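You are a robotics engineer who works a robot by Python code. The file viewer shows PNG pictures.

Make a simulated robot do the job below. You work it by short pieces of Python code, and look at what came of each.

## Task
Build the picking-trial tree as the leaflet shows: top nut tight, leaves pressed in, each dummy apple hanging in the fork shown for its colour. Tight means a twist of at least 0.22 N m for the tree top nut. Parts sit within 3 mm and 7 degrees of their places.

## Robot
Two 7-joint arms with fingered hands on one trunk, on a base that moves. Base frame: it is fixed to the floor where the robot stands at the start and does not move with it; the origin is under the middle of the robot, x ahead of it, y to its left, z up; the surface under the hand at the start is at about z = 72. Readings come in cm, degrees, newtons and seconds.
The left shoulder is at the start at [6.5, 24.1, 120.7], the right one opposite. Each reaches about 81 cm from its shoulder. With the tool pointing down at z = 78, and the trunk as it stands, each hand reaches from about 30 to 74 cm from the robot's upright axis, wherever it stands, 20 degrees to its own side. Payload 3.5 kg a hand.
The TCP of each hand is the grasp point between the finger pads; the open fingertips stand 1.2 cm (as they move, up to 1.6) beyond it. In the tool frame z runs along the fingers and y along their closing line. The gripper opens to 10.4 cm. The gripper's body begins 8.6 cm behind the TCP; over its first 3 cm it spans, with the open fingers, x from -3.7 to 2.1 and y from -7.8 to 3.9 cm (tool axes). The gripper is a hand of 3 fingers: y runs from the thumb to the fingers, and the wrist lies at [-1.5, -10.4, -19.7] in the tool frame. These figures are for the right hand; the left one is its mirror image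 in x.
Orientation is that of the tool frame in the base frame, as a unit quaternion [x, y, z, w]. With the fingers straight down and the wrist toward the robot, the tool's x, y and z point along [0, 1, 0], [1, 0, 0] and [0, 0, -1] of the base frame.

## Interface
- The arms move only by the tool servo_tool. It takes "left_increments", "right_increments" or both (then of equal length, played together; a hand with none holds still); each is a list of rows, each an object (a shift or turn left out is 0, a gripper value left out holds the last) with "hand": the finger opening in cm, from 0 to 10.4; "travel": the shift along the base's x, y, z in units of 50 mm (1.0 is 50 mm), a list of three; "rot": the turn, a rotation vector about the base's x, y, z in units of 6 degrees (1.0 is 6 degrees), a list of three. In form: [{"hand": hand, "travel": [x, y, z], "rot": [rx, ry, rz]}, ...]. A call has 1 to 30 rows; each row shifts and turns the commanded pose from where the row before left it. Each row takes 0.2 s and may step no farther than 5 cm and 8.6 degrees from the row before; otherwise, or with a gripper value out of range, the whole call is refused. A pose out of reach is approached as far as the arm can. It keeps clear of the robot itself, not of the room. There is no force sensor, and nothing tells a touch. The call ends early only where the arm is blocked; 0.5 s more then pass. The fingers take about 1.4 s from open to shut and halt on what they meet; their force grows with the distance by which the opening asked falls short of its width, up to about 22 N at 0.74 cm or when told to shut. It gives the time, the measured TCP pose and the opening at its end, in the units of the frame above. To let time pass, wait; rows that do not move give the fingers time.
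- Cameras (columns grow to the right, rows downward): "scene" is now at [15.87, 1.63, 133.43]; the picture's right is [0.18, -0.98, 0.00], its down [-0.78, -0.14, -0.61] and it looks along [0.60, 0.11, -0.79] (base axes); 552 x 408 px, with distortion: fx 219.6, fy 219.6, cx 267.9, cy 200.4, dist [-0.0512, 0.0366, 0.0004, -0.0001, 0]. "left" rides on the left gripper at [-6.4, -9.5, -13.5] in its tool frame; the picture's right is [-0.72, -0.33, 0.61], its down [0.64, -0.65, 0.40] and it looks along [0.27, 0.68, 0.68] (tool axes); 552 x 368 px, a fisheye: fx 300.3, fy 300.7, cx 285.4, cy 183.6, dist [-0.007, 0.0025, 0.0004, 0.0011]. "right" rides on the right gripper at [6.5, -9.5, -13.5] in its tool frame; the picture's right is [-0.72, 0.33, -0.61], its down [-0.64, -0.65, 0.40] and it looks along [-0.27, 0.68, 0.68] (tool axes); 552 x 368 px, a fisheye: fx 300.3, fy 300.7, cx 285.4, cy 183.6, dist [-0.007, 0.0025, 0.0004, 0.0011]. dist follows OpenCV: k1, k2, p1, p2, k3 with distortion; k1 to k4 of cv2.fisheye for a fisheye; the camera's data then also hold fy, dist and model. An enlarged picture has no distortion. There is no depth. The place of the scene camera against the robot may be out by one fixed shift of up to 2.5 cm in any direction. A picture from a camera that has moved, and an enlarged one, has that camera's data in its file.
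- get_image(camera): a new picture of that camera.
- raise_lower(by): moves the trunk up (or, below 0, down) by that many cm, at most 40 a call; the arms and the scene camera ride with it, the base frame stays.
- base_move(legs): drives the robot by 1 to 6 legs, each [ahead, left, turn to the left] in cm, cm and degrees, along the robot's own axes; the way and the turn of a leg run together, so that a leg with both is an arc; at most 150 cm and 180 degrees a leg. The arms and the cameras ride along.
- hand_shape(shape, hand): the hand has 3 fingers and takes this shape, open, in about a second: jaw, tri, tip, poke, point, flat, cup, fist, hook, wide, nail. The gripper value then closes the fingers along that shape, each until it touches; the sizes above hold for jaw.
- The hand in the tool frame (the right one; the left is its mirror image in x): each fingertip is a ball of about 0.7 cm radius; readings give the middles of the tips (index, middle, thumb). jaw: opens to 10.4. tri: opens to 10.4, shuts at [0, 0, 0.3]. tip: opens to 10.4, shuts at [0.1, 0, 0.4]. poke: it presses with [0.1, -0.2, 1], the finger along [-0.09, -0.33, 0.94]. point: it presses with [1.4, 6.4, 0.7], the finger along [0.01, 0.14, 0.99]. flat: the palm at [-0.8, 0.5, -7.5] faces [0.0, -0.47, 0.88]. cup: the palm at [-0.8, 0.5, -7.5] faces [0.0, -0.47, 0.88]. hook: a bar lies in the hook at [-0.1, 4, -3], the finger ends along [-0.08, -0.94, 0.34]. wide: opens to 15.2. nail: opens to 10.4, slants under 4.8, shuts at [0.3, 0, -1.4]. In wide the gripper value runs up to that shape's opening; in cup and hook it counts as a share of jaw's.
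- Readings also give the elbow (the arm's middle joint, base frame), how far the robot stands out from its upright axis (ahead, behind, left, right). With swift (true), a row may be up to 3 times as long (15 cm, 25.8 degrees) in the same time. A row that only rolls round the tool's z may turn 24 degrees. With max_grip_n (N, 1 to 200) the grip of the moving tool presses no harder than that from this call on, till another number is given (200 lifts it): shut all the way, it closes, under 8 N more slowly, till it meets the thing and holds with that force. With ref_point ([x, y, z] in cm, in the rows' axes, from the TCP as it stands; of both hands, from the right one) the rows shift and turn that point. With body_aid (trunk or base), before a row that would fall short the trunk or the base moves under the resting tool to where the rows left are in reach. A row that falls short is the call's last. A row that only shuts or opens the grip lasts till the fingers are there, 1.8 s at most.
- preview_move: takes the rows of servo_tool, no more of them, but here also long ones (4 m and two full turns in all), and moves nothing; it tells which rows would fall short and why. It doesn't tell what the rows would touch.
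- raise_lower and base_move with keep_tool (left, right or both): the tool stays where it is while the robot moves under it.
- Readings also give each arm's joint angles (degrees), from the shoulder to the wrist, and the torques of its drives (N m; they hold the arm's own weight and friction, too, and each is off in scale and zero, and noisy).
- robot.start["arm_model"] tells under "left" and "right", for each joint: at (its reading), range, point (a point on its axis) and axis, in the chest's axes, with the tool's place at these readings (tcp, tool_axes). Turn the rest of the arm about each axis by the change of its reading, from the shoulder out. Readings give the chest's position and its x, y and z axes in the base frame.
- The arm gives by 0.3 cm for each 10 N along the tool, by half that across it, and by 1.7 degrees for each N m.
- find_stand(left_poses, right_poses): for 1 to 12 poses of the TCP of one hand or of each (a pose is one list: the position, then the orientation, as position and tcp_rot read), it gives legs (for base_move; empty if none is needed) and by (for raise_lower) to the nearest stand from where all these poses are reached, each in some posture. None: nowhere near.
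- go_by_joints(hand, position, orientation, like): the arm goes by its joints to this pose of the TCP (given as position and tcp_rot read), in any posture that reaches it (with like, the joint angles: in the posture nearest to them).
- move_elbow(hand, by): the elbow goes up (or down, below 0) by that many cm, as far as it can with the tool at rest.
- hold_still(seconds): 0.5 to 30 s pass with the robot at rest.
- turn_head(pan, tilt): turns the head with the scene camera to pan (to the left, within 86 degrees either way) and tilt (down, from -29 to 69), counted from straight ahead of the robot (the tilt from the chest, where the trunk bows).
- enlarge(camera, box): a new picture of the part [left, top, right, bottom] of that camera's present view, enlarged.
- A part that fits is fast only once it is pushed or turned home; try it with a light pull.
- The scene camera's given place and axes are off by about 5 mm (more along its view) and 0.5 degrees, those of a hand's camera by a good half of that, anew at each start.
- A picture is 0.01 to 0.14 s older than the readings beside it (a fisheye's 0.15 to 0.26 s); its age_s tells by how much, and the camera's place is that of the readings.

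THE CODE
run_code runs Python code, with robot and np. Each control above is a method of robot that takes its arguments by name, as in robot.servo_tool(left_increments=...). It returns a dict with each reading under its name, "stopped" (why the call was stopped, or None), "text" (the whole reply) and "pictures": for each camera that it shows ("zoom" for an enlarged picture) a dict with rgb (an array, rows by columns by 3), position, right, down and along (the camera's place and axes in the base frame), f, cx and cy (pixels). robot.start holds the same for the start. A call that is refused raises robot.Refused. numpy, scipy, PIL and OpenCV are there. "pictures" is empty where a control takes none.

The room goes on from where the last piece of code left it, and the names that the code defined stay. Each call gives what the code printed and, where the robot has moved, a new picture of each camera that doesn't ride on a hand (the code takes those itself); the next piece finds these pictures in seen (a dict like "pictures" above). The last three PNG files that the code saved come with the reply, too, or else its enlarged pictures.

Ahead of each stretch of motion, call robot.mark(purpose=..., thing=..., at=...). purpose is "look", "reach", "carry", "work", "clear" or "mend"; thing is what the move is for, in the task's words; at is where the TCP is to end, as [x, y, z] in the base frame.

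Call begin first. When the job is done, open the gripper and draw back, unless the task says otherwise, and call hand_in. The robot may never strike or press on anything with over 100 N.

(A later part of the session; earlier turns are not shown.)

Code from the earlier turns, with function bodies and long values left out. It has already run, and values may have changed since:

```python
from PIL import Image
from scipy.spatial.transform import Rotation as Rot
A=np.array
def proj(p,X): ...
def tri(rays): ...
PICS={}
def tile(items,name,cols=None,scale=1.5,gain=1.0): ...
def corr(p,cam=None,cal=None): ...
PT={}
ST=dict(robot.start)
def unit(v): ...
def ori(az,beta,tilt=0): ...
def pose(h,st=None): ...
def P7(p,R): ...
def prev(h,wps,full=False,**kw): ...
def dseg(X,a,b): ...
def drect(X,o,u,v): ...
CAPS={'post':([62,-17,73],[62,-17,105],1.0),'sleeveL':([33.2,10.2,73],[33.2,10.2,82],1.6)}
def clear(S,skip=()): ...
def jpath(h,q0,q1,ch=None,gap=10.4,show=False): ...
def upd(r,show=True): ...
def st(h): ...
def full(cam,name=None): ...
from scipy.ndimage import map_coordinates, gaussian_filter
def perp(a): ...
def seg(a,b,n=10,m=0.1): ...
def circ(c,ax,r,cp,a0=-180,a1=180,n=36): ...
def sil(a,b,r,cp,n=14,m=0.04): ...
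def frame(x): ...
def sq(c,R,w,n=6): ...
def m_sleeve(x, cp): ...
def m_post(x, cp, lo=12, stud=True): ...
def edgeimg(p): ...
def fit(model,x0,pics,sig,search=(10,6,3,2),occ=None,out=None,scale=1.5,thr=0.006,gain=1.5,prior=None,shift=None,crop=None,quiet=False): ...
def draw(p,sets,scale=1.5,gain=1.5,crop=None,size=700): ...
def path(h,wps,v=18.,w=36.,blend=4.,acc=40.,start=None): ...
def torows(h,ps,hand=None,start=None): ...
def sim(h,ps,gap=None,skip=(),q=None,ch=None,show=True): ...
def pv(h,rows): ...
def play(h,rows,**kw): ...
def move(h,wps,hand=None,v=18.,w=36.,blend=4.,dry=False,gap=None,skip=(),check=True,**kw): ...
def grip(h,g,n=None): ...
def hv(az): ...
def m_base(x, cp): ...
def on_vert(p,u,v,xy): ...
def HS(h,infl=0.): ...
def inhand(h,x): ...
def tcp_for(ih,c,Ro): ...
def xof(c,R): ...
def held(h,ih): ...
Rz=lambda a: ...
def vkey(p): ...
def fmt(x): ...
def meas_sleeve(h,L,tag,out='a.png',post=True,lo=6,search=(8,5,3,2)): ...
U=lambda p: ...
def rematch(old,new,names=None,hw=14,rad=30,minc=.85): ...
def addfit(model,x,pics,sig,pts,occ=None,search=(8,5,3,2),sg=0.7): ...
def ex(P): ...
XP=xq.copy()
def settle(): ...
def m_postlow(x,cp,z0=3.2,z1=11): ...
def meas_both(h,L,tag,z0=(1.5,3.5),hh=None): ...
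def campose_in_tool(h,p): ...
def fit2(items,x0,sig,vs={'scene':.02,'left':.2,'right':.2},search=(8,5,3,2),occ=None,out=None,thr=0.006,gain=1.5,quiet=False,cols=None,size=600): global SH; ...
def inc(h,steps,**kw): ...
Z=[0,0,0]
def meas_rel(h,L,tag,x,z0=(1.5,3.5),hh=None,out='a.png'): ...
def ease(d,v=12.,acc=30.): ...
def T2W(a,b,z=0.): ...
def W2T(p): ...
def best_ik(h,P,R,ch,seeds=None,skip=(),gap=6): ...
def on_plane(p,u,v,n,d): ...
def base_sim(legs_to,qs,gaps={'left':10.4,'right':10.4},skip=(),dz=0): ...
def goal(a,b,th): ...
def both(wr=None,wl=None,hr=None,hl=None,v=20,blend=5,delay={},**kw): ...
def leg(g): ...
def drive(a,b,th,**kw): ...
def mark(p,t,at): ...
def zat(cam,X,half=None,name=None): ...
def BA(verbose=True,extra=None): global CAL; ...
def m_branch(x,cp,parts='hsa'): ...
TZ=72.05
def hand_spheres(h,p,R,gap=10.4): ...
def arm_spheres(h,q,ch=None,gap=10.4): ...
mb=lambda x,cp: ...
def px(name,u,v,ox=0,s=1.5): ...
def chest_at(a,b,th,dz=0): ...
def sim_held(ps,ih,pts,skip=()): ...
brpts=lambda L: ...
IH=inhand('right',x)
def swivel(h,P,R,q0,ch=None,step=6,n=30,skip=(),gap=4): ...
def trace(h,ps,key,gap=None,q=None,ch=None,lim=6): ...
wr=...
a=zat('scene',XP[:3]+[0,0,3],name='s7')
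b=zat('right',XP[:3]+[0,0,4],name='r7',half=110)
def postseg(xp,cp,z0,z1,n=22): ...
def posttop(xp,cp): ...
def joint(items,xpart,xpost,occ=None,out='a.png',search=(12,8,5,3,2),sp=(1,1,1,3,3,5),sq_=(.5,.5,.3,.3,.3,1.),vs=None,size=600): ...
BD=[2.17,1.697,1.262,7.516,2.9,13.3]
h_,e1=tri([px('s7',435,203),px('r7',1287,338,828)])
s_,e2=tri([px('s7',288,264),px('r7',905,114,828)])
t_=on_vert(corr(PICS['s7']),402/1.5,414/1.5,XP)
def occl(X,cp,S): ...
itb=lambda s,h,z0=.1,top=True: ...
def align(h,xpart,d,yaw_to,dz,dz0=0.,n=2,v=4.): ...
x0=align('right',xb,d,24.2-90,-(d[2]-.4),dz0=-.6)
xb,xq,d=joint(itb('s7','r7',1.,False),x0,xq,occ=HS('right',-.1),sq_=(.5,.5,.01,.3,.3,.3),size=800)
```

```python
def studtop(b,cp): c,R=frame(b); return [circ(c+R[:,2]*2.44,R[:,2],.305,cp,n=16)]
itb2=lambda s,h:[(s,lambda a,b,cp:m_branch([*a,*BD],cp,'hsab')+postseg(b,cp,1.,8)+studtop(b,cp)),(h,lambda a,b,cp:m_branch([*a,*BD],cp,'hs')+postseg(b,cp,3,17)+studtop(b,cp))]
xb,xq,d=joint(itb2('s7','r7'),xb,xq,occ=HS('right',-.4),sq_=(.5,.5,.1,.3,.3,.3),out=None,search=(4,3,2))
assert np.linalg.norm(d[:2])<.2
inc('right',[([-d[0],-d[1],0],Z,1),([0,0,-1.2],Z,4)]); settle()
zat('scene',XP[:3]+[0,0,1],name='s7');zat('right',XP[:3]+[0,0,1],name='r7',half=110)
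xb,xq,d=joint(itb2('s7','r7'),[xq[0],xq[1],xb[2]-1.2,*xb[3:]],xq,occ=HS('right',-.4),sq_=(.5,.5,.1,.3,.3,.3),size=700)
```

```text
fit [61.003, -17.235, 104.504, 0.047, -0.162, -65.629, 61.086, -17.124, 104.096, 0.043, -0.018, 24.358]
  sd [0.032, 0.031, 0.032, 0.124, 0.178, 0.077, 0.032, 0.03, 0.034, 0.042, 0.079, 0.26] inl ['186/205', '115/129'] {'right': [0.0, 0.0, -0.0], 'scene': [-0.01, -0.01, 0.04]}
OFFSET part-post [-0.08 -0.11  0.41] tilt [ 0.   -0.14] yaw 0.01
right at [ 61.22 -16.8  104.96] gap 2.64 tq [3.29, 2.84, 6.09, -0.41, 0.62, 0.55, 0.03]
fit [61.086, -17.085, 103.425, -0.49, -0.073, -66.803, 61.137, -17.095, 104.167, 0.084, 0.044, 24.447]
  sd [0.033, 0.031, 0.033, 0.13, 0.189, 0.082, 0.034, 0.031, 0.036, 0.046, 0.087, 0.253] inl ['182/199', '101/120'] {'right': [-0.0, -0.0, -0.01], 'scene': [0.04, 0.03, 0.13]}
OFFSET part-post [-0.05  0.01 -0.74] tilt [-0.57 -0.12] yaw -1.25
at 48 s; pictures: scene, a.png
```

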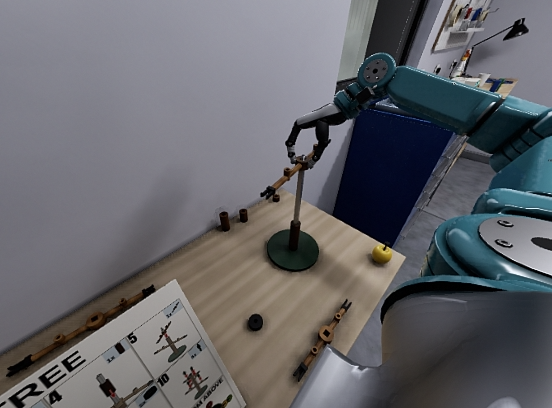

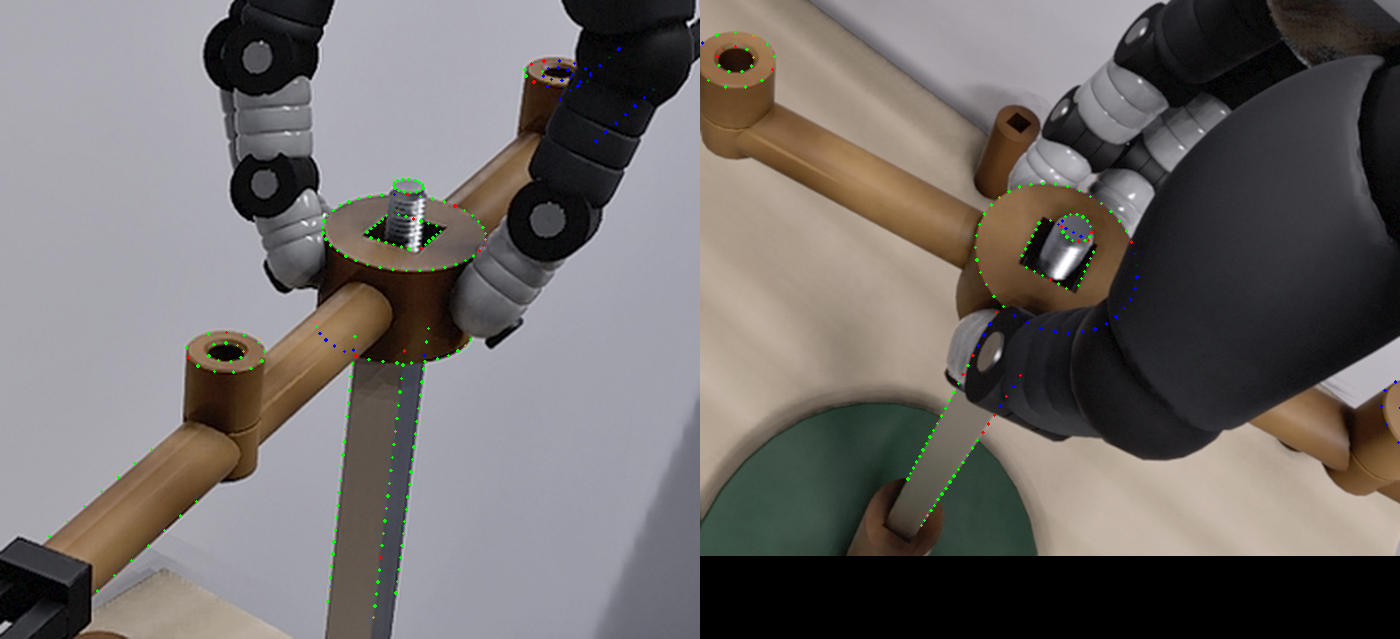

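```python
p,R=pose('right'); print('beta',np.degrees(np.arcsin(-R[2,2])), 'post axis in tool',R.T@(A([xq[0],xq[1],p[2]+7.5])-p))
inc('right',[([0,0,-1.5],1.5*hv(23.7),3)]+ease([0,0,-17.3],10),max_grip_n=5); settle()
a=zat('scene',[XP[0],XP[1],90],name='s7',half=55);b=zat('right',[XP[0],XP[1],85],name='r7',half=110)
tile([a,b],'a.png',gain=1.4)
```

```text
beta 67.81755388472219 post axis in tool [ 2.62 -0.12 -7.03]
right at [ 61.19 -16.82  86.12] gap 2.52 tq [3.56, 4.01, 4.83, -0.21, 0.3, 0.38, -0.03]
at 52 s; pictures: scene, a.png
```

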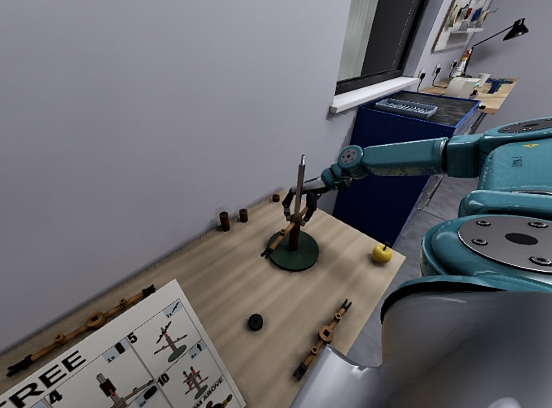

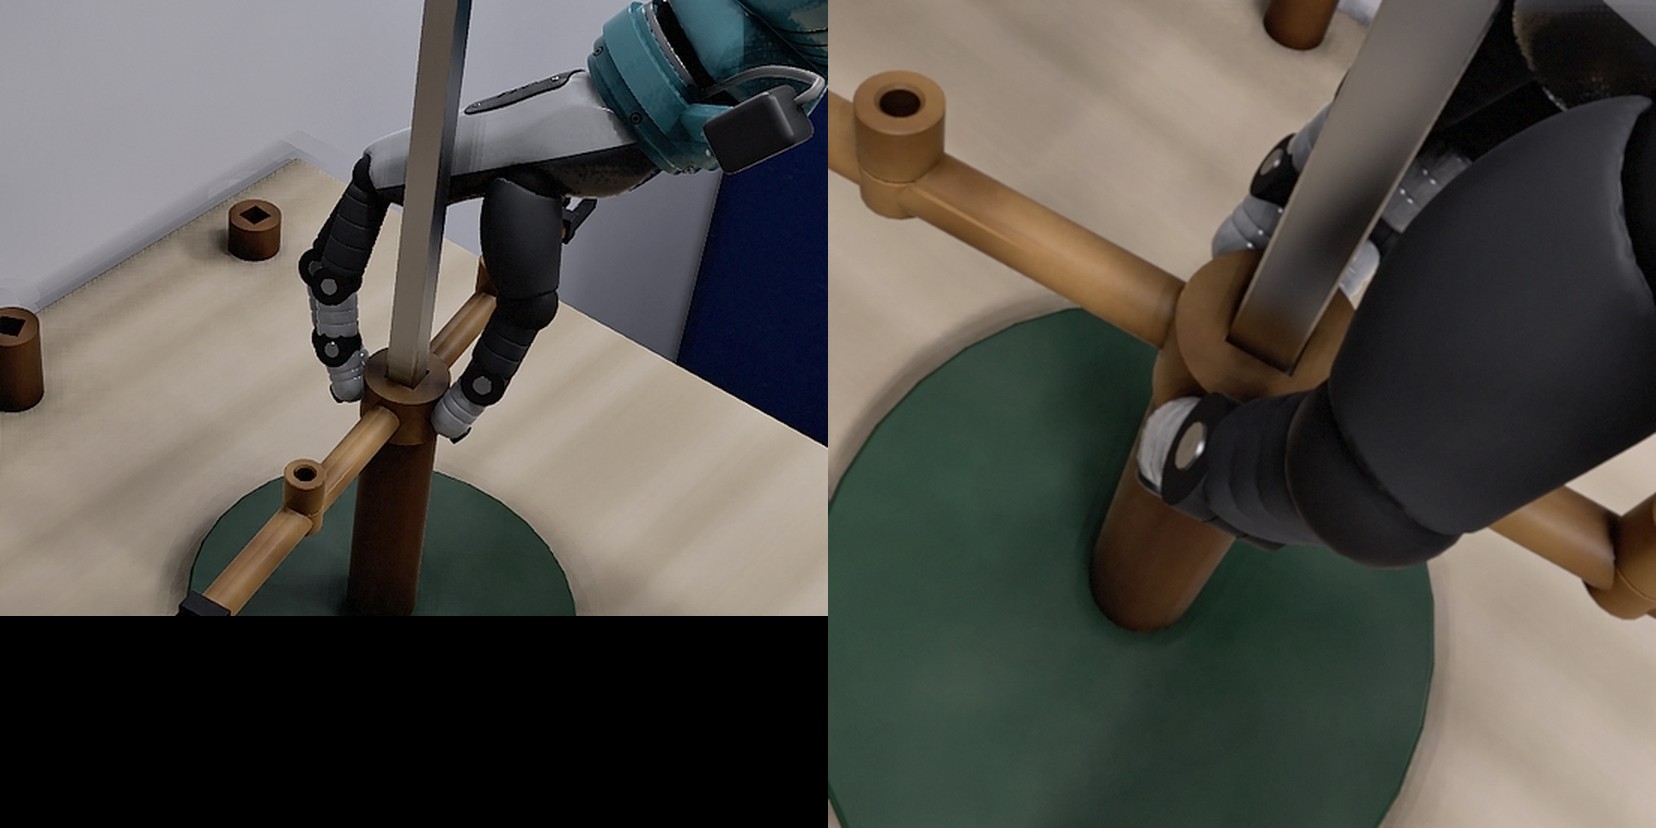

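```python
zat('scene',[82.4,-6.5,76],name='s8_far');zat('scene',PT['tiny'],name='s8_tiny')
SLV={}
for n,k,L,pics,y0 in(('M','slM',7.0,['s_far1','s8_far'],2),('S','slS',4.5,['s_far1','s8_far'],35),('T','tiny',2.25,['r3_tiny','s8_tiny','s5_post'],0)):
    best=None
    for yy in range(0,90,15):
        x0=[PT[k][0],PT[k][1],PT[k][2]-L,0,0,yy,L,1.49,1.265]
        c,R_=frame(x0); sc=0
        for pn in pics:
            p_=PICS[pn]; U=proj(corr(p_),[c+R_@A([i*.5,j*.5,L]) for i in(-1,1) for j in(-1,1)]); sc+=sum(map_coordinates(edgeimg(p_)[0],[U[:,1],U[:,0]],order=1))
        if best is None or sc<best[0]: best=(sc,x0)
    SLV[n]=fit2([(pn,m_sleeve) for pn in pics],best[1],[1,1,1,0,0,15,.3,0,0],vs={'scene':.15,'right':.3},search=(6,4,3,2),out=n+'.png',size=300)
tile([Image.open(n+'.png') for n in 'MST'],'a.png',cols=2)
```

```text
fit [82.329, -2.648, 71.973, 0.0, 0.0, 11.496, 6.98, 1.49, 1.265]
  sd [0.208, 0.111, 0.206, 1.543, 0.031] inl ['98/106', '104/106'] {'scene': [-0.0, 0.06, -0.01]}
fit [83.017, -10.465, 71.888, 0.0, 0.0, 42.817, 4.487, 1.49, 1.265]
  sd [0.212, 0.12, 0.209, 1.601, 0.024] inl ['102/106', '99/106'] {'scene': [-0.01, 0.08, -0.01]}
fit [86.507, -27.802, 72.039, 0.0, 0.0, 7.674, 2.157, 1.49, 1.265]
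  sd [0.169, 0.136, 0.172, 1.047, 0.016] inl ['103/106', '104/106', '104/106'] {'right': [-0.21, 0.21, -0.13], 'scene': [0.04, -0.03, -0.02]}
at 52 s; pictures: S.png, T.png, a.png
```

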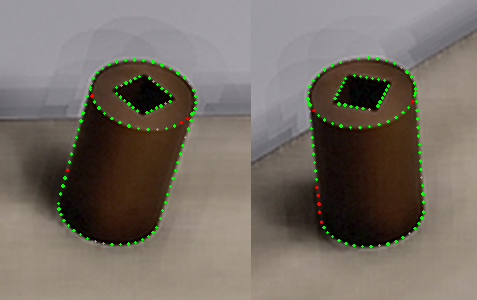

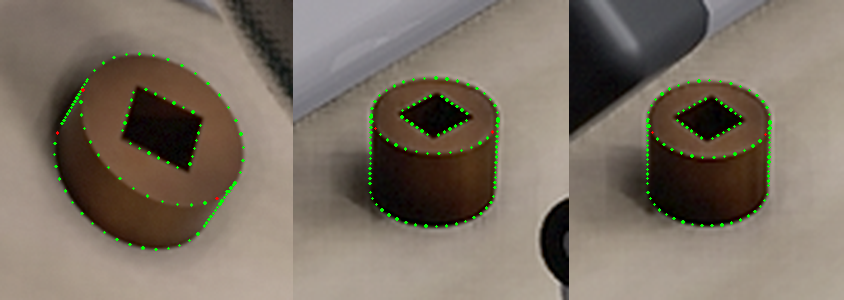

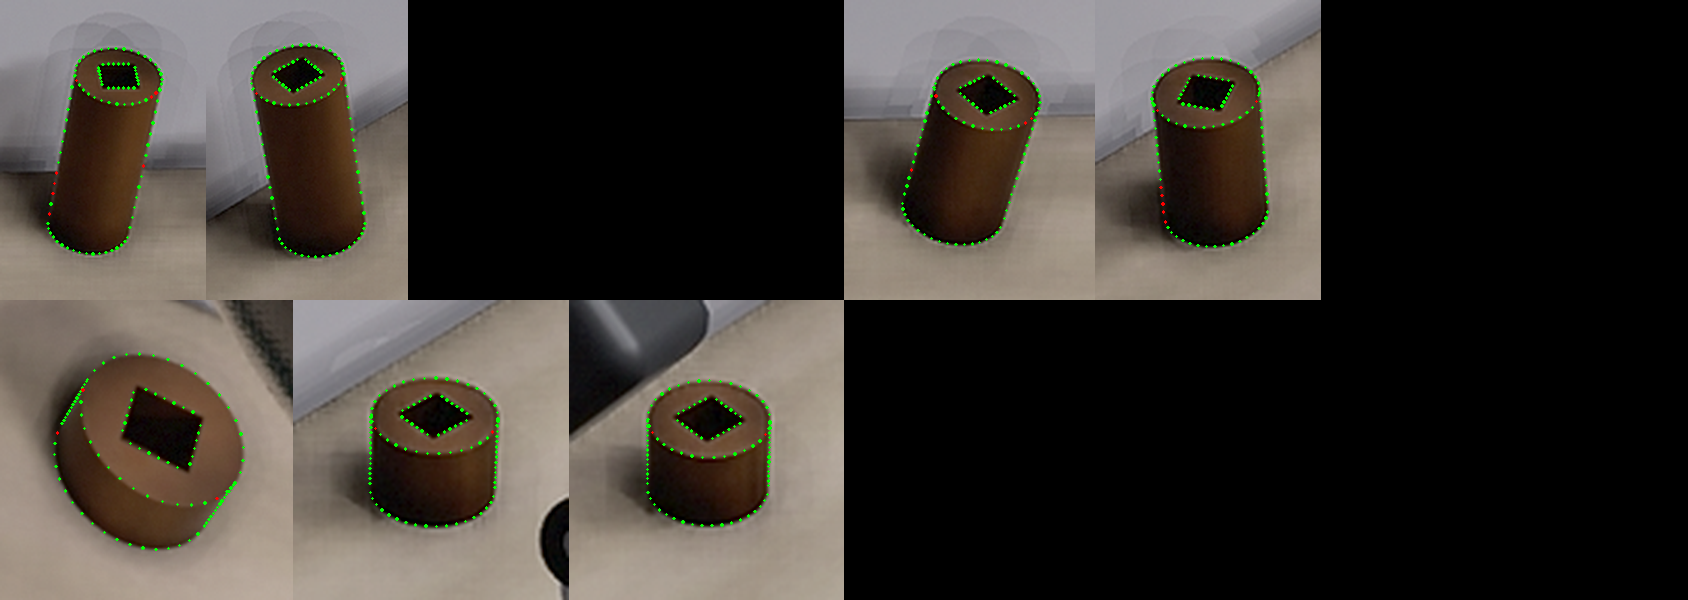

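```python
XP[:3]=[61.15,-17.08,104.0]; XP[5]=24.2; PY=24.2
pc=A([XP[0],XP[1],0.])
CAPS['post']=(pc+[0,0,73],pc+[0,0,106],1.0)
CAPS['brL']=(pc+hv(PY+90)*15+[0,0,85.8],pc-hv(PY+90)*15+[0,0,85.8],1.4)
for n in 'ST': CAPS['sl'+n]=([*SLV[n][:2],72.5],[*SLV[n][:2],72+SLV[n][6]-1],1.7)
p,R=pose('right')
for az,b in((15,55),(25,55),(35,55)):
    Rg=ori(az,b); G=A([SLV['M'][0],SLV['M'][1],TZ+4.8])-hv(az)*.1
    wr=[(p-hv(114)*2.5+[0,0,7],R),([62,-21,109],ori(95,62)),([66,-8,110],ori(55,58)),(G+[-5,1,14],Rg),(G-Rg[:,2]*6,Rg),(G,Rg)]
    print(az,b); move('right',wr,v=22,w=42,blend=6,gap=5.5,dry=True)
    ps=path('right',wr,22,42,6); trace('right',ps,'post',gap=5.5,lim=3)
```

```text
15 55
sim err 0.02 margin 14 q [ 59.  39. -65.  74.  10. -79. 145.] {'table': 3.0, 'wall': 3.5, 'post': 1.0, 'brL': 1.1, 'slS': 1.8}
PREVIEW 22 every row is in reach
0 [ 61.3 -17.1  86.8] 1.0 sphere 32 [ 64.2 -21.   95.7   2.9]
1 [ 61.6 -17.8  89. ] 1.5 sphere 24 [ 58.5 -19.2  88.8   0.9]
2 [ 62.  -18.8  92.7] 1.9 sphere 24 [ 58.9 -20.2  92.4   0.9]
3 [ 62.2 -19.6  96.9] 2.2 sphere 0 [ 65.1 -17.7  96.9   0.8]
4 [ 62.1 -20.1 101.2] 2.5 sphere 0 [ 65.3 -18.5 101.2   0.8]
5 [ 62.1 -20.4 105.2] 2.6 sphere 24 [ 58.7 -20.9 105.    0.9]
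6 [ 62.4 -19.7 108. ] 2.0 sphere 24 [ 58.9 -19.8 107.8   0.9]
7 [ 63.  -17.8 109.2] 1.5 sphere 24 [ 59.5 -17.5 109.    0.9]
8 [ 63.8 -15.2 109.4] 2.4 sphere 24 [ 60.4 -14.3 109.3   0.9]
25 55
sim err 0.02 margin 16 q [ 57.  43. -64.  78.  11. -70. 138.] {'table': 3.0, 'wall': 2.9, 'post': 1.0, 'brL': 1.1, 'slS': 1.6}
PREVIEW 22 every row is in reach
0 [ 61.3 -17.1  86.8] 1.0 sphere 32 [ 64.2 -21.   95.7   2.9]
1 [ 61.6 -17.8  89. ] 1.5 sphere 24 [ 58.5 -19.2  88.8   0.9]
2 [ 62.  -18.8  92.7] 1.9 sphere 24 [ 58.9 -20.2  92.5   0.9]
3 [ 62.2 -19.6  96.9] 2.2 sphere 0 [ 65.1 -17.7  96.9   0.8]
4 [ 62.1 -20.1 101.2] 2.5 sphere 0 [ 65.3 -18.5 101.2   0.8]
5 [ 62.1 -20.4 105.3] 2.6 sphere 24 [ 58.7 -20.9 105.1   0.9]
6 [ 62.4 -19.7 108. ] 2.0 sphere 24 [ 58.9 -19.7 107.8   0.9]
7 [ 63.  -17.8 109.2] 1.5 sphere 24 [ 59.6 -17.4 109.    0.9]
8 [ 63.8 -15.1 109.5] 2.5 sphere 24 [ 60.5 -14.3 109.3   0.9]
35 55
sim err 0.02 margin 16 q [ 55.  47. -63.  81.  12. -60. 131.] {'table': 3.0, 'wall': 2.4, 'post': 1.0, 'brL': 1.1, 'slS': 1.4}
PREVIEW 22 every row is in reach
0 [ 61.3 -17.1  86.8] 1.0 sphere 32 [ 64.2 -21.   95.7   2.9]
1 [ 61.6 -17.8  89. ] 1.5 sphere 24 [ 58.5 -19.2  88.8   0.9]
2 [ 62.  -18.8  92.7] 2.0 sphere 0 [ 64.9 -16.8  92.7   0.8]
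3 [ 62.2 -19.6  97. ] 2.2 sphere 0 [ 65.1 -17.7  96.9   0.8]
4 [ 62.1 -20.1 101.3] 2.5 sphere 0 [ 65.3 -18.5 101.2   0.8]
5 [ 62.1 -20.4 105.3] 2.6 sphere 24 [ 58.7 -20.9 105.1   0.9]
6 [ 62.4 -19.6 108. ] 2.0 sphere 24 [ 58.9 -19.7 107.8   0.9]
7 [ 63.  -17.8 109.2] 1.5 sphere 24 [ 59.6 -17.4 109.    0.9]
8 [ 63.8 -15.1 109.5] 2.5 sphere 24 [ 60.5 -14.2 109.3   0.9]
18 [79.3 -4.2 82.7] 2.9 sphere 60 [ 54.4 -11.5 100.1   4.9]
19 [80.8 -3.7 79.4] 2.8 sphere 60 [ 55.5 -10.4  97.6   4.9]
at 52 s; pictures: scene
```

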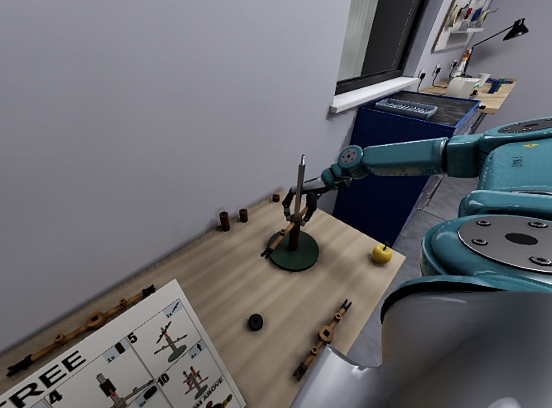

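```python
az=18; Rg=ori(az,55); G=A([SLV['M'][0],SLV['M'][1],TZ+4.8])-hv(az)*.1
mark('clear','long branch',[62,-21,109])
grip('right',5.5)
mark('reach','medium trunk sleeve',G)
wr=[(p-hv(114)*3+[0,0,7],R),([62.5,-21.5,110],ori(97,62)),([66,-8,111],ori(55,58)),(G+[-5,1,14],Rg),(G-Rg[:,2]*5.5,Rg)]
move('right',wr,v=22,w=42,blend=6,gap=5.5); settle()
zat('scene',G,name='s9');zat('right',G,name='r9',half=80)
xm=fit2([('s9',m_sleeve),('r9',m_sleeve)],SLV['M'],[1,1,1,0,0,5,0,0,0],occ=HS('right'),out='a.png',vs={'scene':.3,'right':.01},search=(14,8,5,3,2)); print('moved',xm[:3]-SLV['M'][:3])
```

```text
gap 5.31 [[0.62, 3.53, 0.43], [-1.05, 3.37, 0.38], [-0.01, -3.53, 0.31]] p [ 61.12 -16.93  86.03]
sim err 0.02 margin 16 q [ 59.  48. -66.  92.  14. -85. 144.] {'post': 1.1, 'brL': 1.2, 'slS': 4.3}
right at [79.14 -3.33 81.31] err [-0.09  0.32 -0.05] [-0.07 -0.01  0.19] gap 5.36 q [ 63.  49. -71.  92.  16. -85. 146.] t 57.9
fit [82.344, -2.727, 72.113, 0.0, 0.0, 11.142, 6.98, 1.49, 1.265]
  sd [0.017, 0.016, 0.029, 0.714] inl ['12/12', '83/92'] {'right': [-0.0, 0.0, -0.0], 'scene': [0.05, -0.06, 0.07]}
moved [ 0.01 -0.08  0.14]
at 58 s; pictures: scene, a.png
```

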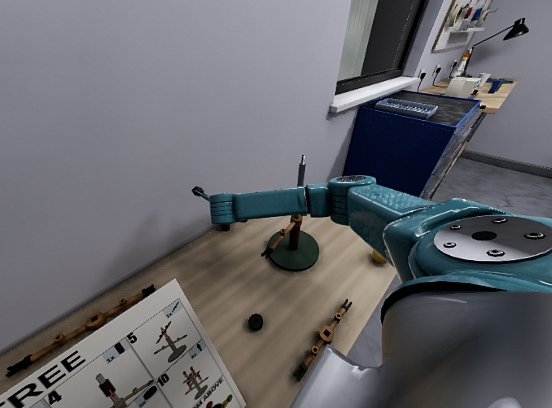

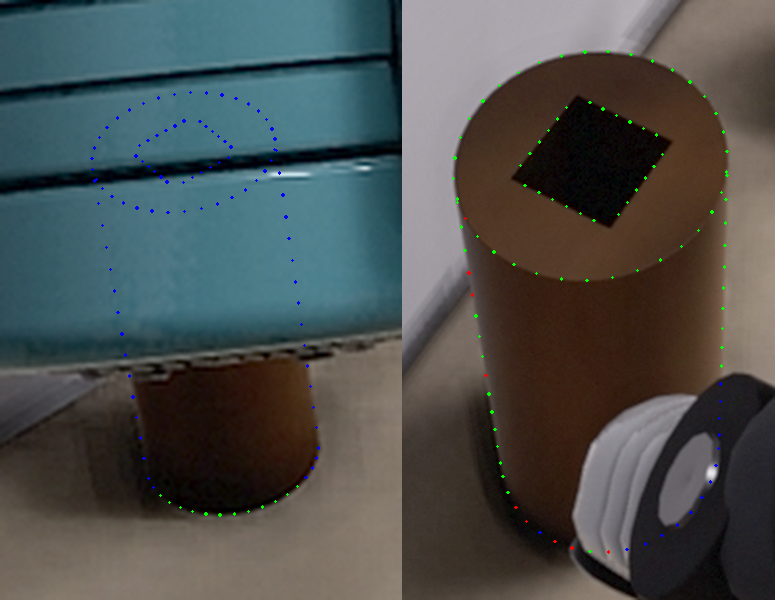

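```python
G=A([xm[0],xm[1],TZ+4.8])-hv(az)*.1
move('right',[(G,Rg)],v=10,gap=5.4)
grip('right',0,8)
IH=inhand('right',[*xm[:2],TZ,0,0,xm[5]])
Pt,Rt=tcp_for(IH,[XP[0],XP[1],107.7],Rz(PY+90)); p,R=pose('right')
wr=[(p+[-1,0,8],R),([75,-1,102],ori(35,55)),([68,-6,113.5],ori(75,55)),(Pt+[1.5,2,.8],ori(113,55)),(Pt,Rt)]
slpts=lambda L:[(0,0,t,1.5) for t in np.linspace(1.2,L-1,5)]
sim_held(path('right',wr,22,42,6),IH,slpts(7))
mark('carry','medium trunk sleeve',[XP[0],XP[1],91.3])
move('right',wr,v=22,w=42,blend=6); settle()
a=zat('scene',XP[:3]+[0,0,5],name='s10');b=zat('right',XP[:3]+[0,0,5],name='r10',half=100)
tile([a,b],'b.png',gain=1.4)
```

```text
sim err 0.02 margin 26 q [ 62.  41. -72.  76.  14. -76. 146.] {'table': 3.0, 'wall': 3.3, 'post': 4.2, 'brL': 3.9, 'slS': 1.7}
right at [82.37 -2.82 76.84] err [ 0.12 -0.06 -0.01] [-0.07 -0.01  0.19] gap 5.36 q [ 63.  42. -73.  76.  14. -76. 146.] t 59.7
gap 2.24 [[0.62, 1.47, 0.41], [-1.08, 1.86, 0.36], [-0.05, -2.19, 0.27]] p [82.35 -2.81 76.85]
held {'table': 0.4, 'wall': 3.6, 'post': 0.4, 'slS': 4.6}
sim err 0.01 margin 21 q [ 86.  91. -50.  80. 129. -90.  -6.] {'table': 3.8, 'wall': 3.5, 'post': 3.3, 'brL': 4.5, 'slS': 2.6}
right at [ 61.37 -17.22 112.69] err [ 0.14 -0.16  0.19] [ 0.1   0.03 -0.22] gap 2.27 q [ 84.  91. -47.  79. 129. -90.  -6.] t 65.9
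at 66 s; pictures: scene, b.png
```

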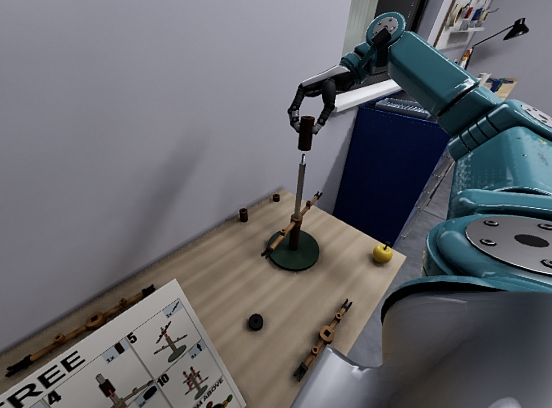

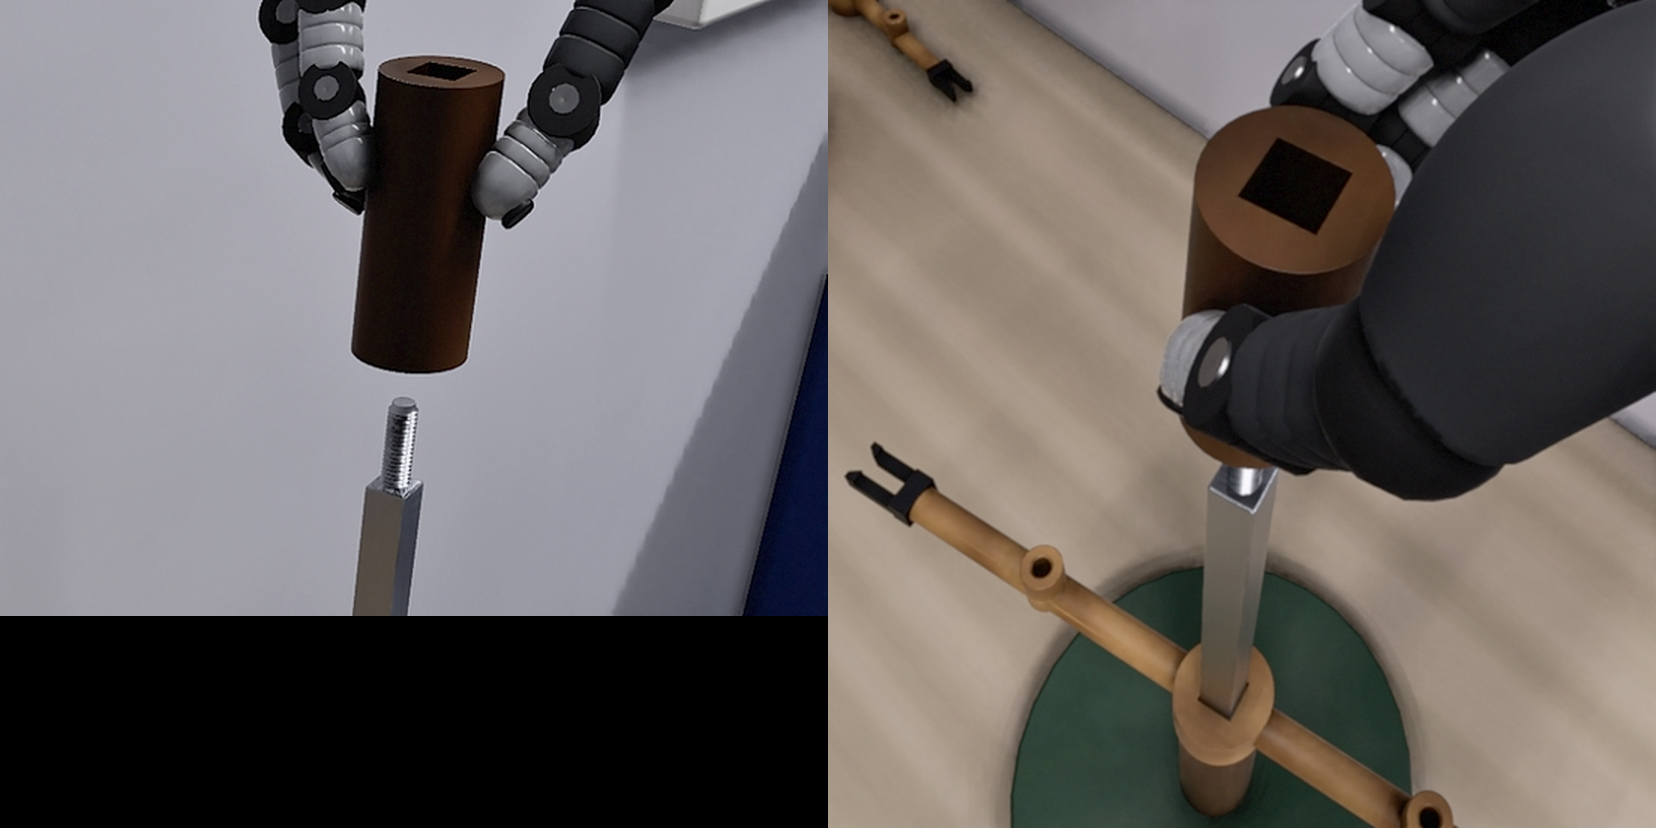

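```python
def sl_init(s,h,top_s,top_h,bot_s,L,yaw):
    t,e=tri([px(s,*top_s),px(h,*top_h,828)]); o,dd=px(s,*bot_s); b=on_vert(corr(PICS[s]),bot_s[0]/1.5,bot_s[1]/1.5,t)
    z=unit(t-b); return xof(t-z*L,Rot.from_rotvec(np.cross([0,0,1],z)).as_matrix()@Rz(yaw))
def its_(s,h,L,top=True,zh=(3,12)):
    return [(s,lambda a,b,cp:m_sleeve([*a,L,1.487,1.265],cp)+postseg(b,cp,.1 if top else .8,5)+(posttop(b,cp) if top else [])),(h,lambda a,b,cp:m_sleeve([*a,L,1.487,1.265],cp)+postseg(b,cp,*zh))]
x0=sl_init('s10','r10',(441,71),(1295,186),(409,357),7,PY+90); print(fmt(x0))
xs,xq,d=joint(its_('s10','r10',7,zh=(.3,12)),x0,XP,occ=HS('right',-.2),sq_=(.5,.5,.3,.3,.3,.3),size=700)
```

```text
[61.34, -17.36, 107.86, 0.12, -0.11, 114.2]
fit [61.002, -17.201, 108.016, 2.218, 1.965, 114.071, 60.994, -17.226, 104.149, 0.073, -0.111, 24.222]
  sd [0.033, 0.034, 0.037, 0.099, 0.098, 0.673, 0.033, 0.033, 0.041, 0.106, 0.106, 0.263] inl ['167/186', '125/145'] {'right': [0.01, 0.0, -0.01], 'scene': [-0.21, -0.01, 0.17]}
OFFSET part-post [0.02 0.03 3.87] tilt [2.15 2.08] yaw -0.15
at 66 s; pictures: a.png
```

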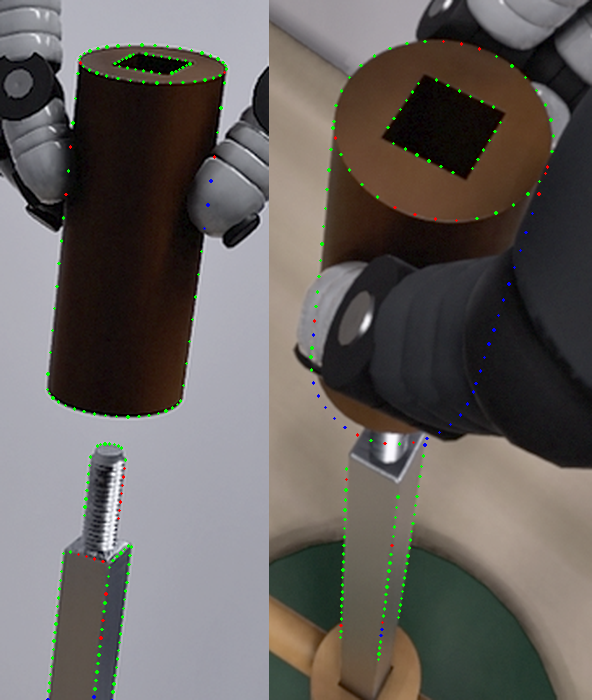

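```python
zat('right',XP[:3]+[0,0,6.5],name='r10',half=70)
def m_sleeve2(x,cp,nb=30):
    c,R=frame(x); z=R[:,2]; top=c+z*x[6]
    L=sil(c,top,x[7],cp,18)+[circ(c,z,x[7],cp,-85,85,nb)]
    if (cp-top)@z>0: L+=[circ(top,z,x[7],cp)]+sq(top,R,x[8])
    else: L+=[circ(top,z,x[7],cp,-80,80,18)]
    return L
def its_(s,h,L,top=True,zh=(3,12)):
    return [(s,lambda a,b,cp:m_sleeve2([*a,L,1.487,1.265],cp)+postseg(b,cp,.1 if top else .8,5)+(posttop(b,cp) if top else [])),(h,lambda a,b,cp:m_sleeve2([*a,L,1.487,1.265],cp)+postseg(b,cp,*zh))]
def sl_multi(items,x0,xq,L,occ,**kw):
    c,R=frame(x0); top=c+R[:,2]*L; res=[]
    for tx,ty in((0,0),(2,0),(-2,0),(0,2),(0,-2)):
        R2=Rot.from_rotvec(np.radians([tx,ty,0])).as_matrix()@R
        res.append(joint(items,xof(top-R2[:,2]*L,R2),xq,occ=occ,**kw))
    return res
res=sl_multi(its_('s10','r10',7,zh=(.3,8)),xs,xq,7,HS('right',-.45),sq_=(.5,.5,.3,.3,.3,.3),out=None,search=(8,5,3,2))
```

```text
fit [61.151, -17.058, 107.977, 3.234, 0.9, 114.247, 61.09, -17.135, 104.103, 0.071, -0.072, 24.104]
  sd [0.03, 0.031, 0.032, 0.06, 0.051, 0.458, 0.031, 0.031, 0.035, 0.105, 0.099, 0.236] inl ['142/204', '138/152'] {'right': [0.01, -0.0, -0.0], 'scene': [-0.14, 0.1, 0.14]}
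OFFSET part-post [0.07 0.08 3.87] tilt [3.16 0.97] yaw 0.14
fit [61.151, -17.059, 107.977, 3.231, 0.9, 114.245, 61.092, -17.133, 104.103, 0.07, -0.072, 24.114]
  sd [0.03, 0.031, 0.032, 0.06, 0.051, 0.458, 0.031, 0.031, 0.035, 0.104, 0.099, 0.236] inl ['142/204', '138/153'] {'right': [0.01, -0.0, -0.0], 'scene': [-0.14, 0.11, 0.14]}
OFFSET part-post [0.06 0.08 3.87] tilt [3.16 0.97] yaw 0.13
fit [61.006, -17.239, 108.048, 2.059, 1.78, 114.219, 60.972, -17.239, 104.192, 0.041, -0.218, 24.364]
  sd [0.032, 0.033, 0.034, 0.079, 0.078, 0.482, 0.032, 0.032, 0.038, 0.104, 0.1, 0.236] inl ['187/207', '108/142'] {'right': [0.01, 0.0, -0.01], 'scene': [-0.21, -0.04, 0.19]}
OFFSET part-post [0.05 0.   3.85] tilt [2.02 2.  ] yaw -0.14
fit [61.001, -17.241, 108.051, 2.06, 1.815, 114.232, 60.97, -17.242, 104.194, 0.046, -0.213, 24.372]
  sd [0.031, 0.032, 0.034, 0.074, 0.075, 0.487, 0.032, 0.031, 0.037, 0.104, 0.1, 0.235] inl ['187/207', '112/144'] {'right': [0.01, 0.0, -0.01], 'scene': [-0.21, -0.04, 0.2]}
OFFSET part-post [0.04 0.   3.86] tilt [2.01 2.03] yaw -0.14
fit [61.151, -17.059, 107.977, 3.233, 0.899, 114.247, 61.09, -17.134, 104.104, 0.069, -0.074, 24.115]
  sd [0.03, 0.031, 0.032, 0.06, 0.051, 0.458, 0.031, 0.031, 0.035, 0.105, 0.099, 0.236] inl ['143/204', '138/153'] {'right': [0.01, -0.0, -0.0], 'scene': [-0.14, 0.1, 0.14]}
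OFFSET part-post [0.07 0.08 3.87] tilt [3.16 0.97] yaw 0.13
at 66 s; pictures: 324_zoom.png
```

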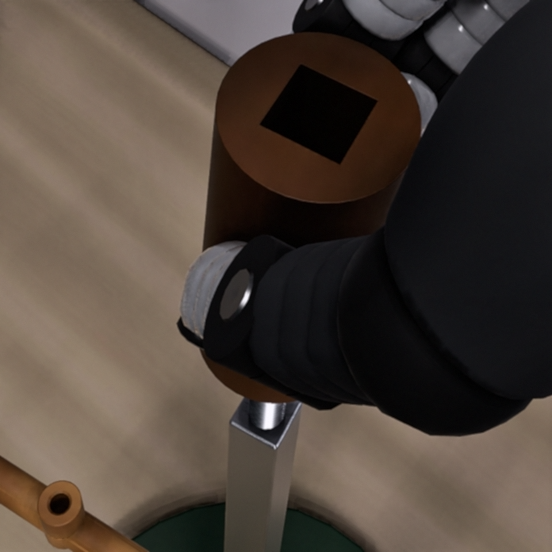

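```python
f1=lambda x,cp:m_sleeve2([*x[:6],x[12],x[13],1.265],cp)+postseg(x[6:12],cp,.1,5)+posttop(x[6:12],cp)
f2=lambda x,cp:m_sleeve2([*x[:6],x[12],x[13],1.265],cp)+postseg(x[6:12],cp,.3,8)+posttop(x[6:12],cp)[:2]
for r_ in (res[0],res[2]):
    x=fit2([('s10',f1),('r10',f2)],[*r_[0],*r_[1],7,1.487],[1,1,1,3,3,5,.5,.5,.3,.3,.3,.3,.2,.03],occ=HS('right',-.45),vs={'scene':.3,'right':.1},out='a.png',size=900)
    print(x[:3]-x[6:9])
```

```text
fit [61.144, -17.024, 107.961, 2.875, 1.267, 114.674, 61.104, -17.059, 104.194, -0.238, 0.16, 24.088, 6.904, 1.506]
  sd [0.097, 0.094, 0.104, 0.07, 0.065, 0.677, 0.097, 0.093, 0.111, 0.121, 0.113, 0.24, 0.024, 0.005] inl ['152/205', '142/164'] {'right': [-0.03, 0.02, 0.0], 'scene': [0.23, -0.18, -0.12]}
[0.04 0.03 3.77]
fit [61.128, -17.033, 107.991, 2.877, 1.263, 114.526, 61.086, -17.066, 104.232, -0.246, 0.128, 24.282, 6.896, 1.504]
  sd [0.097, 0.094, 0.104, 0.07, 0.065, 0.652, 0.097, 0.093, 0.111, 0.122, 0.114, 0.239, 0.024, 0.005] inl ['152/205', '143/164'] {'right': [-0.03, 0.02, 0.01], 'scene': [0.26, -0.23, -0.11]}
[0.04 0.03 3.76]
at 66 s; pictures: a.png
```

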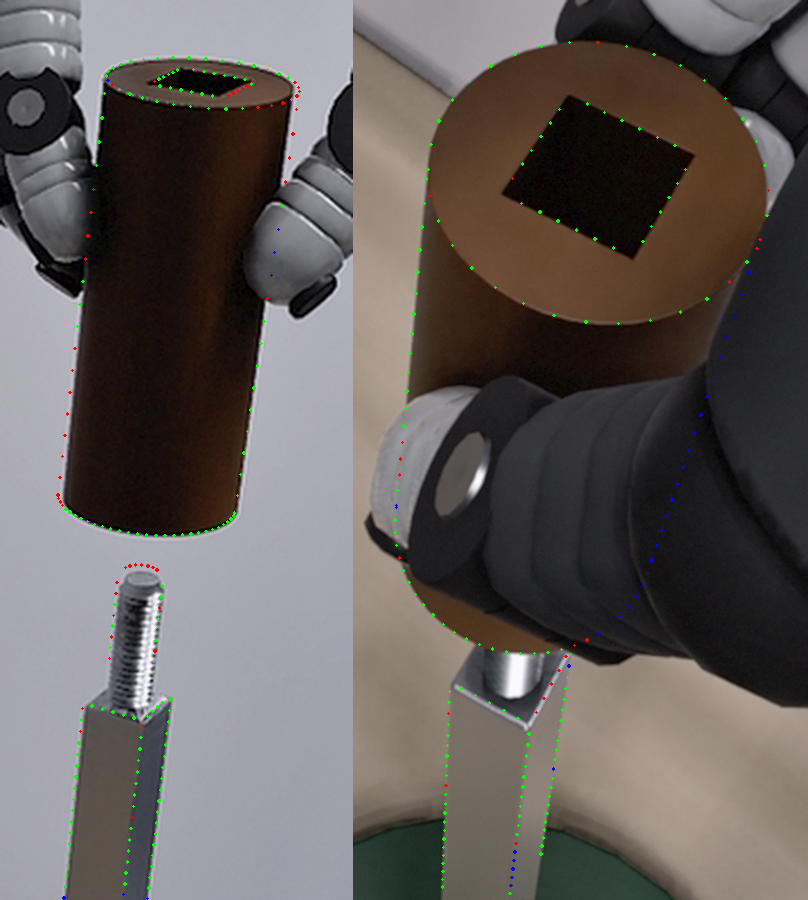

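```python
zat('right',[XP[0],XP[1],92],name='r10b',half=70)
xb2=fit2([('r10b',lambda x,cp:m_branch([*x[:6],*BD],cp,'hs')[:1]+m_branch([*x[:6],*BD],cp,'sa'))],[61.05,-17.15,84.25,0,0,PY+90],[1,1,.05,0,0,3],vs={'right':.001},out='a.png')
for k,f in(('s10',f1),('r10',f2)):
    x=fit2([(k,f)],[*res[2][0],*res[2][1],7,1.487],[1,1,1,3,3,5,.5,.5,.3,.01,.01,.3,0.01,.01],occ=HS('right',-.45),vs={'scene':.001,'right':.001},out=k+'.png',size=700)
    c,R_=frame(x); print(k,'top',c+R_[:,2]*7)
```

```text
fit [61.003, -17.216, 84.231, 0.0, 0.0, 113.535]
  sd [0.011, 0.008, 0.037, 0.064] inl ['41/73'] {'right': [-0.0, 0.0, 0.0]}
fit [61.235, -17.221, 107.834, 2.236, 2.131, 112.1, 61.327, -17.332, 103.905, 0.041, -0.218, 24.29, 6.999, 1.491]
  sd [0.061, 0.056, 0.035, 0.158, 0.166, 2.254, 0.148, 0.138, 0.1, 0.01, 0.01, 0.28, 0.01, 0.005] inl ['189/206'] {'scene': [-0.0, 0.0, 0.0]}
s10 top [ 61.5  -17.49 114.82]
fit [61.139, -17.06, 108.011, 3.317, 0.833, 114.217, 61.064, -17.135, 104.455, 0.041, -0.218, 24.288, 7.0, 1.485]
  sd [0.015, 0.016, 0.038, 0.075, 0.063, 0.444, 0.031, 0.032, 0.117, 0.01, 0.01, 0.248, 0.01, 0.005] inl ['141/163'] {'right': [-0.0, -0.0, -0.0]}
r10 top [ 61.24 -17.46 115.  ]
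at 66 s; pictures: a.png, s10.png, r10.png
```

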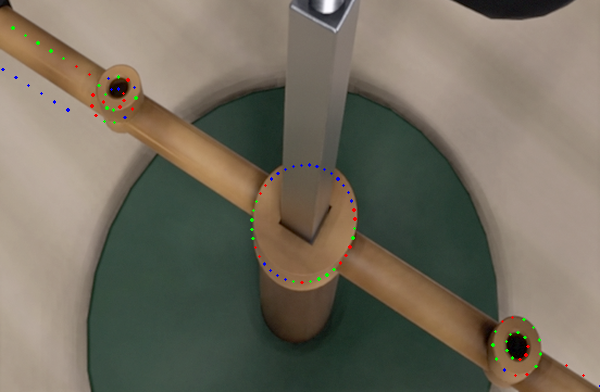

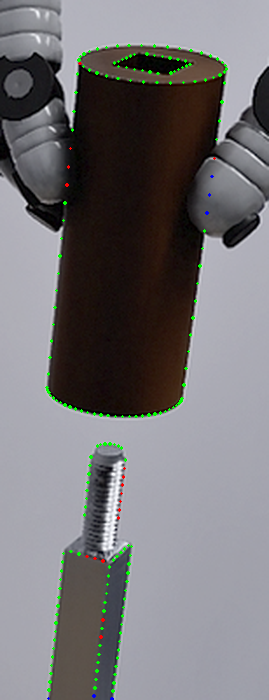

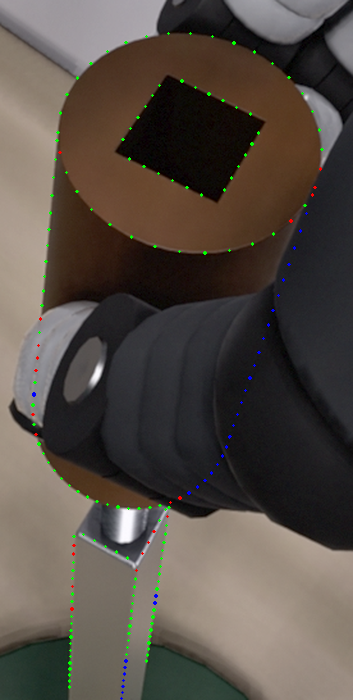

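```python
xs=A([61.08,-17.15,108.0,2.5,1.5,114.2]); d=A([.04,.03,3.86])
x0=align('right',xs,d,PY+90,-(d[2]-.4),dz0=-.6); settle()
zat('scene',XP[:3]+[0,0,2],name='s10');zat('right',XP[:3]+[0,0,3],name='r10',half=85)
def its_(s,h,L,top=True,zh=(3,12),zs=5):
    return [(s,lambda a,b,cp:m_sleeve2([*a,L,1.492,1.265],cp)+postseg(b,cp,.1 if top else .8,zs)+(posttop(b,cp) if top else [])),(h,lambda a,b,cp:m_sleeve2([*a,L,1.492,1.265],cp)+postseg(b,cp,*zh))]
xs,xq,d=joint(its_('s10','r10',7,False,zh=(3,14),zs=7),x0,[61.05,-17.15,104.1,0,0,PY],occ=HS('right',-.45),sq_=(.5,.5,.01,.3,.3,.3),size=800)
```

```text
right at [ 61.08 -16.97 109.23] gap 2.09 tq [4.98, 5.07, 6.29, 0.68, 0.69, 0.52, 0.03]
fit [60.91, -17.219, 104.453, -0.048, -0.185, 113.171, 61.041, -17.205, 104.1, 0.047, 0.017, 23.814]
  sd [0.03, 0.031, 0.033, 0.058, 0.054, 0.546, 0.032, 0.032, 0.01, 0.095, 0.106, 0.246] inl ['181/189', '150/165'] {'right': [0.01, -0.0, -0.01], 'scene': [-0.18, 0.02, 0.13]}
OFFSET part-post [-0.13 -0.01  0.35] tilt [-0.09 -0.2 ] yaw -0.64
at 69 s; pictures: scene, a.png
```

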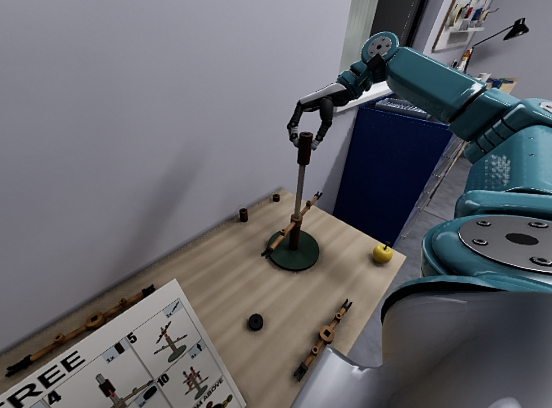

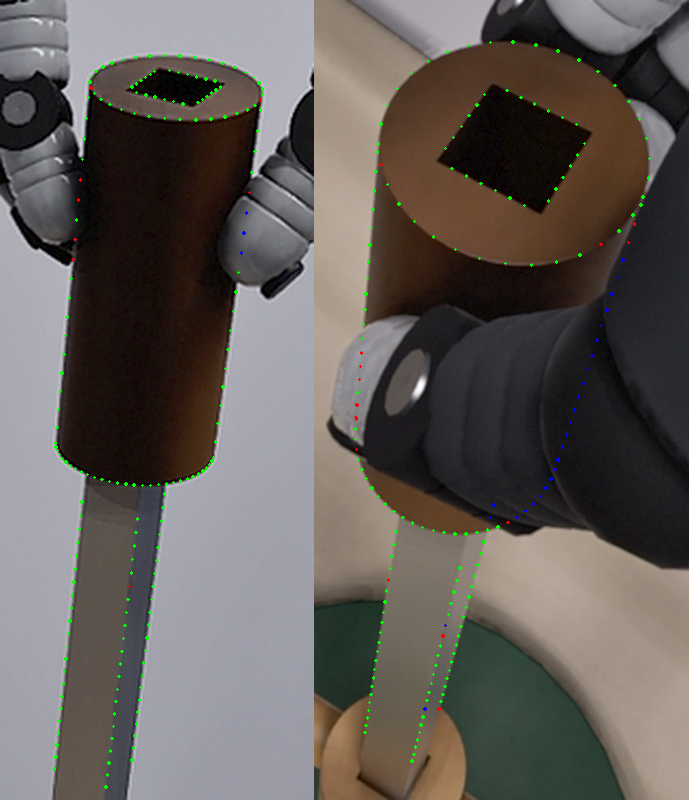

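```python
inc('right',[([-d[0],-d[1],0],[0,0,.6],1),([0,0,-1.2],Z,4)]); settle()
zat('scene',XP[:3]+[0,0,1],name='s10');zat('right',XP[:3]+[0,0,2],name='r10',half=85)
xq0=xq.copy()
def its_(s,h,L,top=True,zh=(3,12),zs=5,z0=.8):
    return [(s,lambda a,b,cp:m_sleeve2([*a,L,1.492,1.265],cp)+postseg(b,cp,.1 if top else z0,zs)+(posttop(b,cp) if top else [])),(h,lambda a,b,cp:m_sleeve2([*a,L,1.492,1.265],cp)+postseg(b,cp,*zh))]
xs,xq,d=joint(its_('s10','r10',7,False,zh=(4,14),zs=7,z0=1.8),[xq[0],xq[1],xs[2]-1.1,0,0,PY+90],xq,occ=HS('right',-.45),sq_=(.5,.5,.01,.3,.3,.3),size=600); print(ST['right_fingertips'])
```

```text
right at [ 61.22 -17.03 108.  ] gap 2.08 tq [4.83, 4.93, 6.29, 0.5, 0.77, 0.53, 0.04]
fit [61.178, -17.109, 103.153, 0.029, -0.112, 113.665, 61.169, -17.108, 104.1, 0.067, 0.061, 23.616]
  sd [0.03, 0.031, 0.033, 0.059, 0.055, 0.547, 0.033, 0.033, 0.01, 0.108, 0.12, 0.245] inl ['181/189', '148/158'] {'right': [0.0, -0.01, -0.0], 'scene': [-0.06, 0.13, 0.07]}
OFFSET part-post [ 0.01 -0.   -0.95] tilt [-0.04 -0.17] yaw 0.05
[[0.52, 1.63, 0.39], [-1.08, 1.78, 0.4], [0.05, -2.05, 0.32]]
at 71 s; pictures: scene, a.png
```

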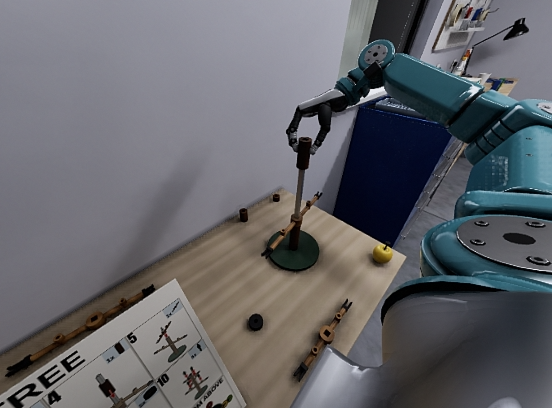

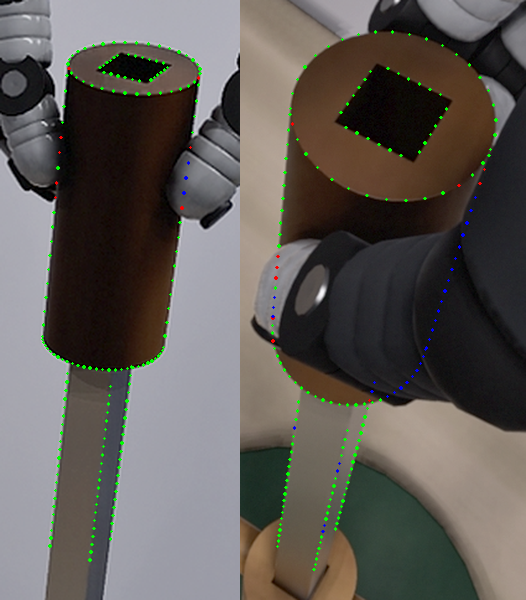

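```python
p,R=pose('right'); move('right',[(p-[0,0,16.6],R)],dry=True,skip=('post',))
inc('right',ease([0,0,-16.55],11),max_grip_n=5)
a=zat('scene',[XP[0],XP[1],90],name='s7');tile([a],'a.png',gain=1.4)
```

```text
sim err 0.01 margin 20 q [ 69.  96. -76.  87. 144. -58. -37.] {'brL': 2.8}
PREVIEW 7 every row is in reach
right at [ 61.26 -16.93  91.42] gap 2.23 tq [3.82, 6.65, 5.6, -0.94, 0.45, 0.36, 0.01]
at 73 s; pictures: scene, a.png
```

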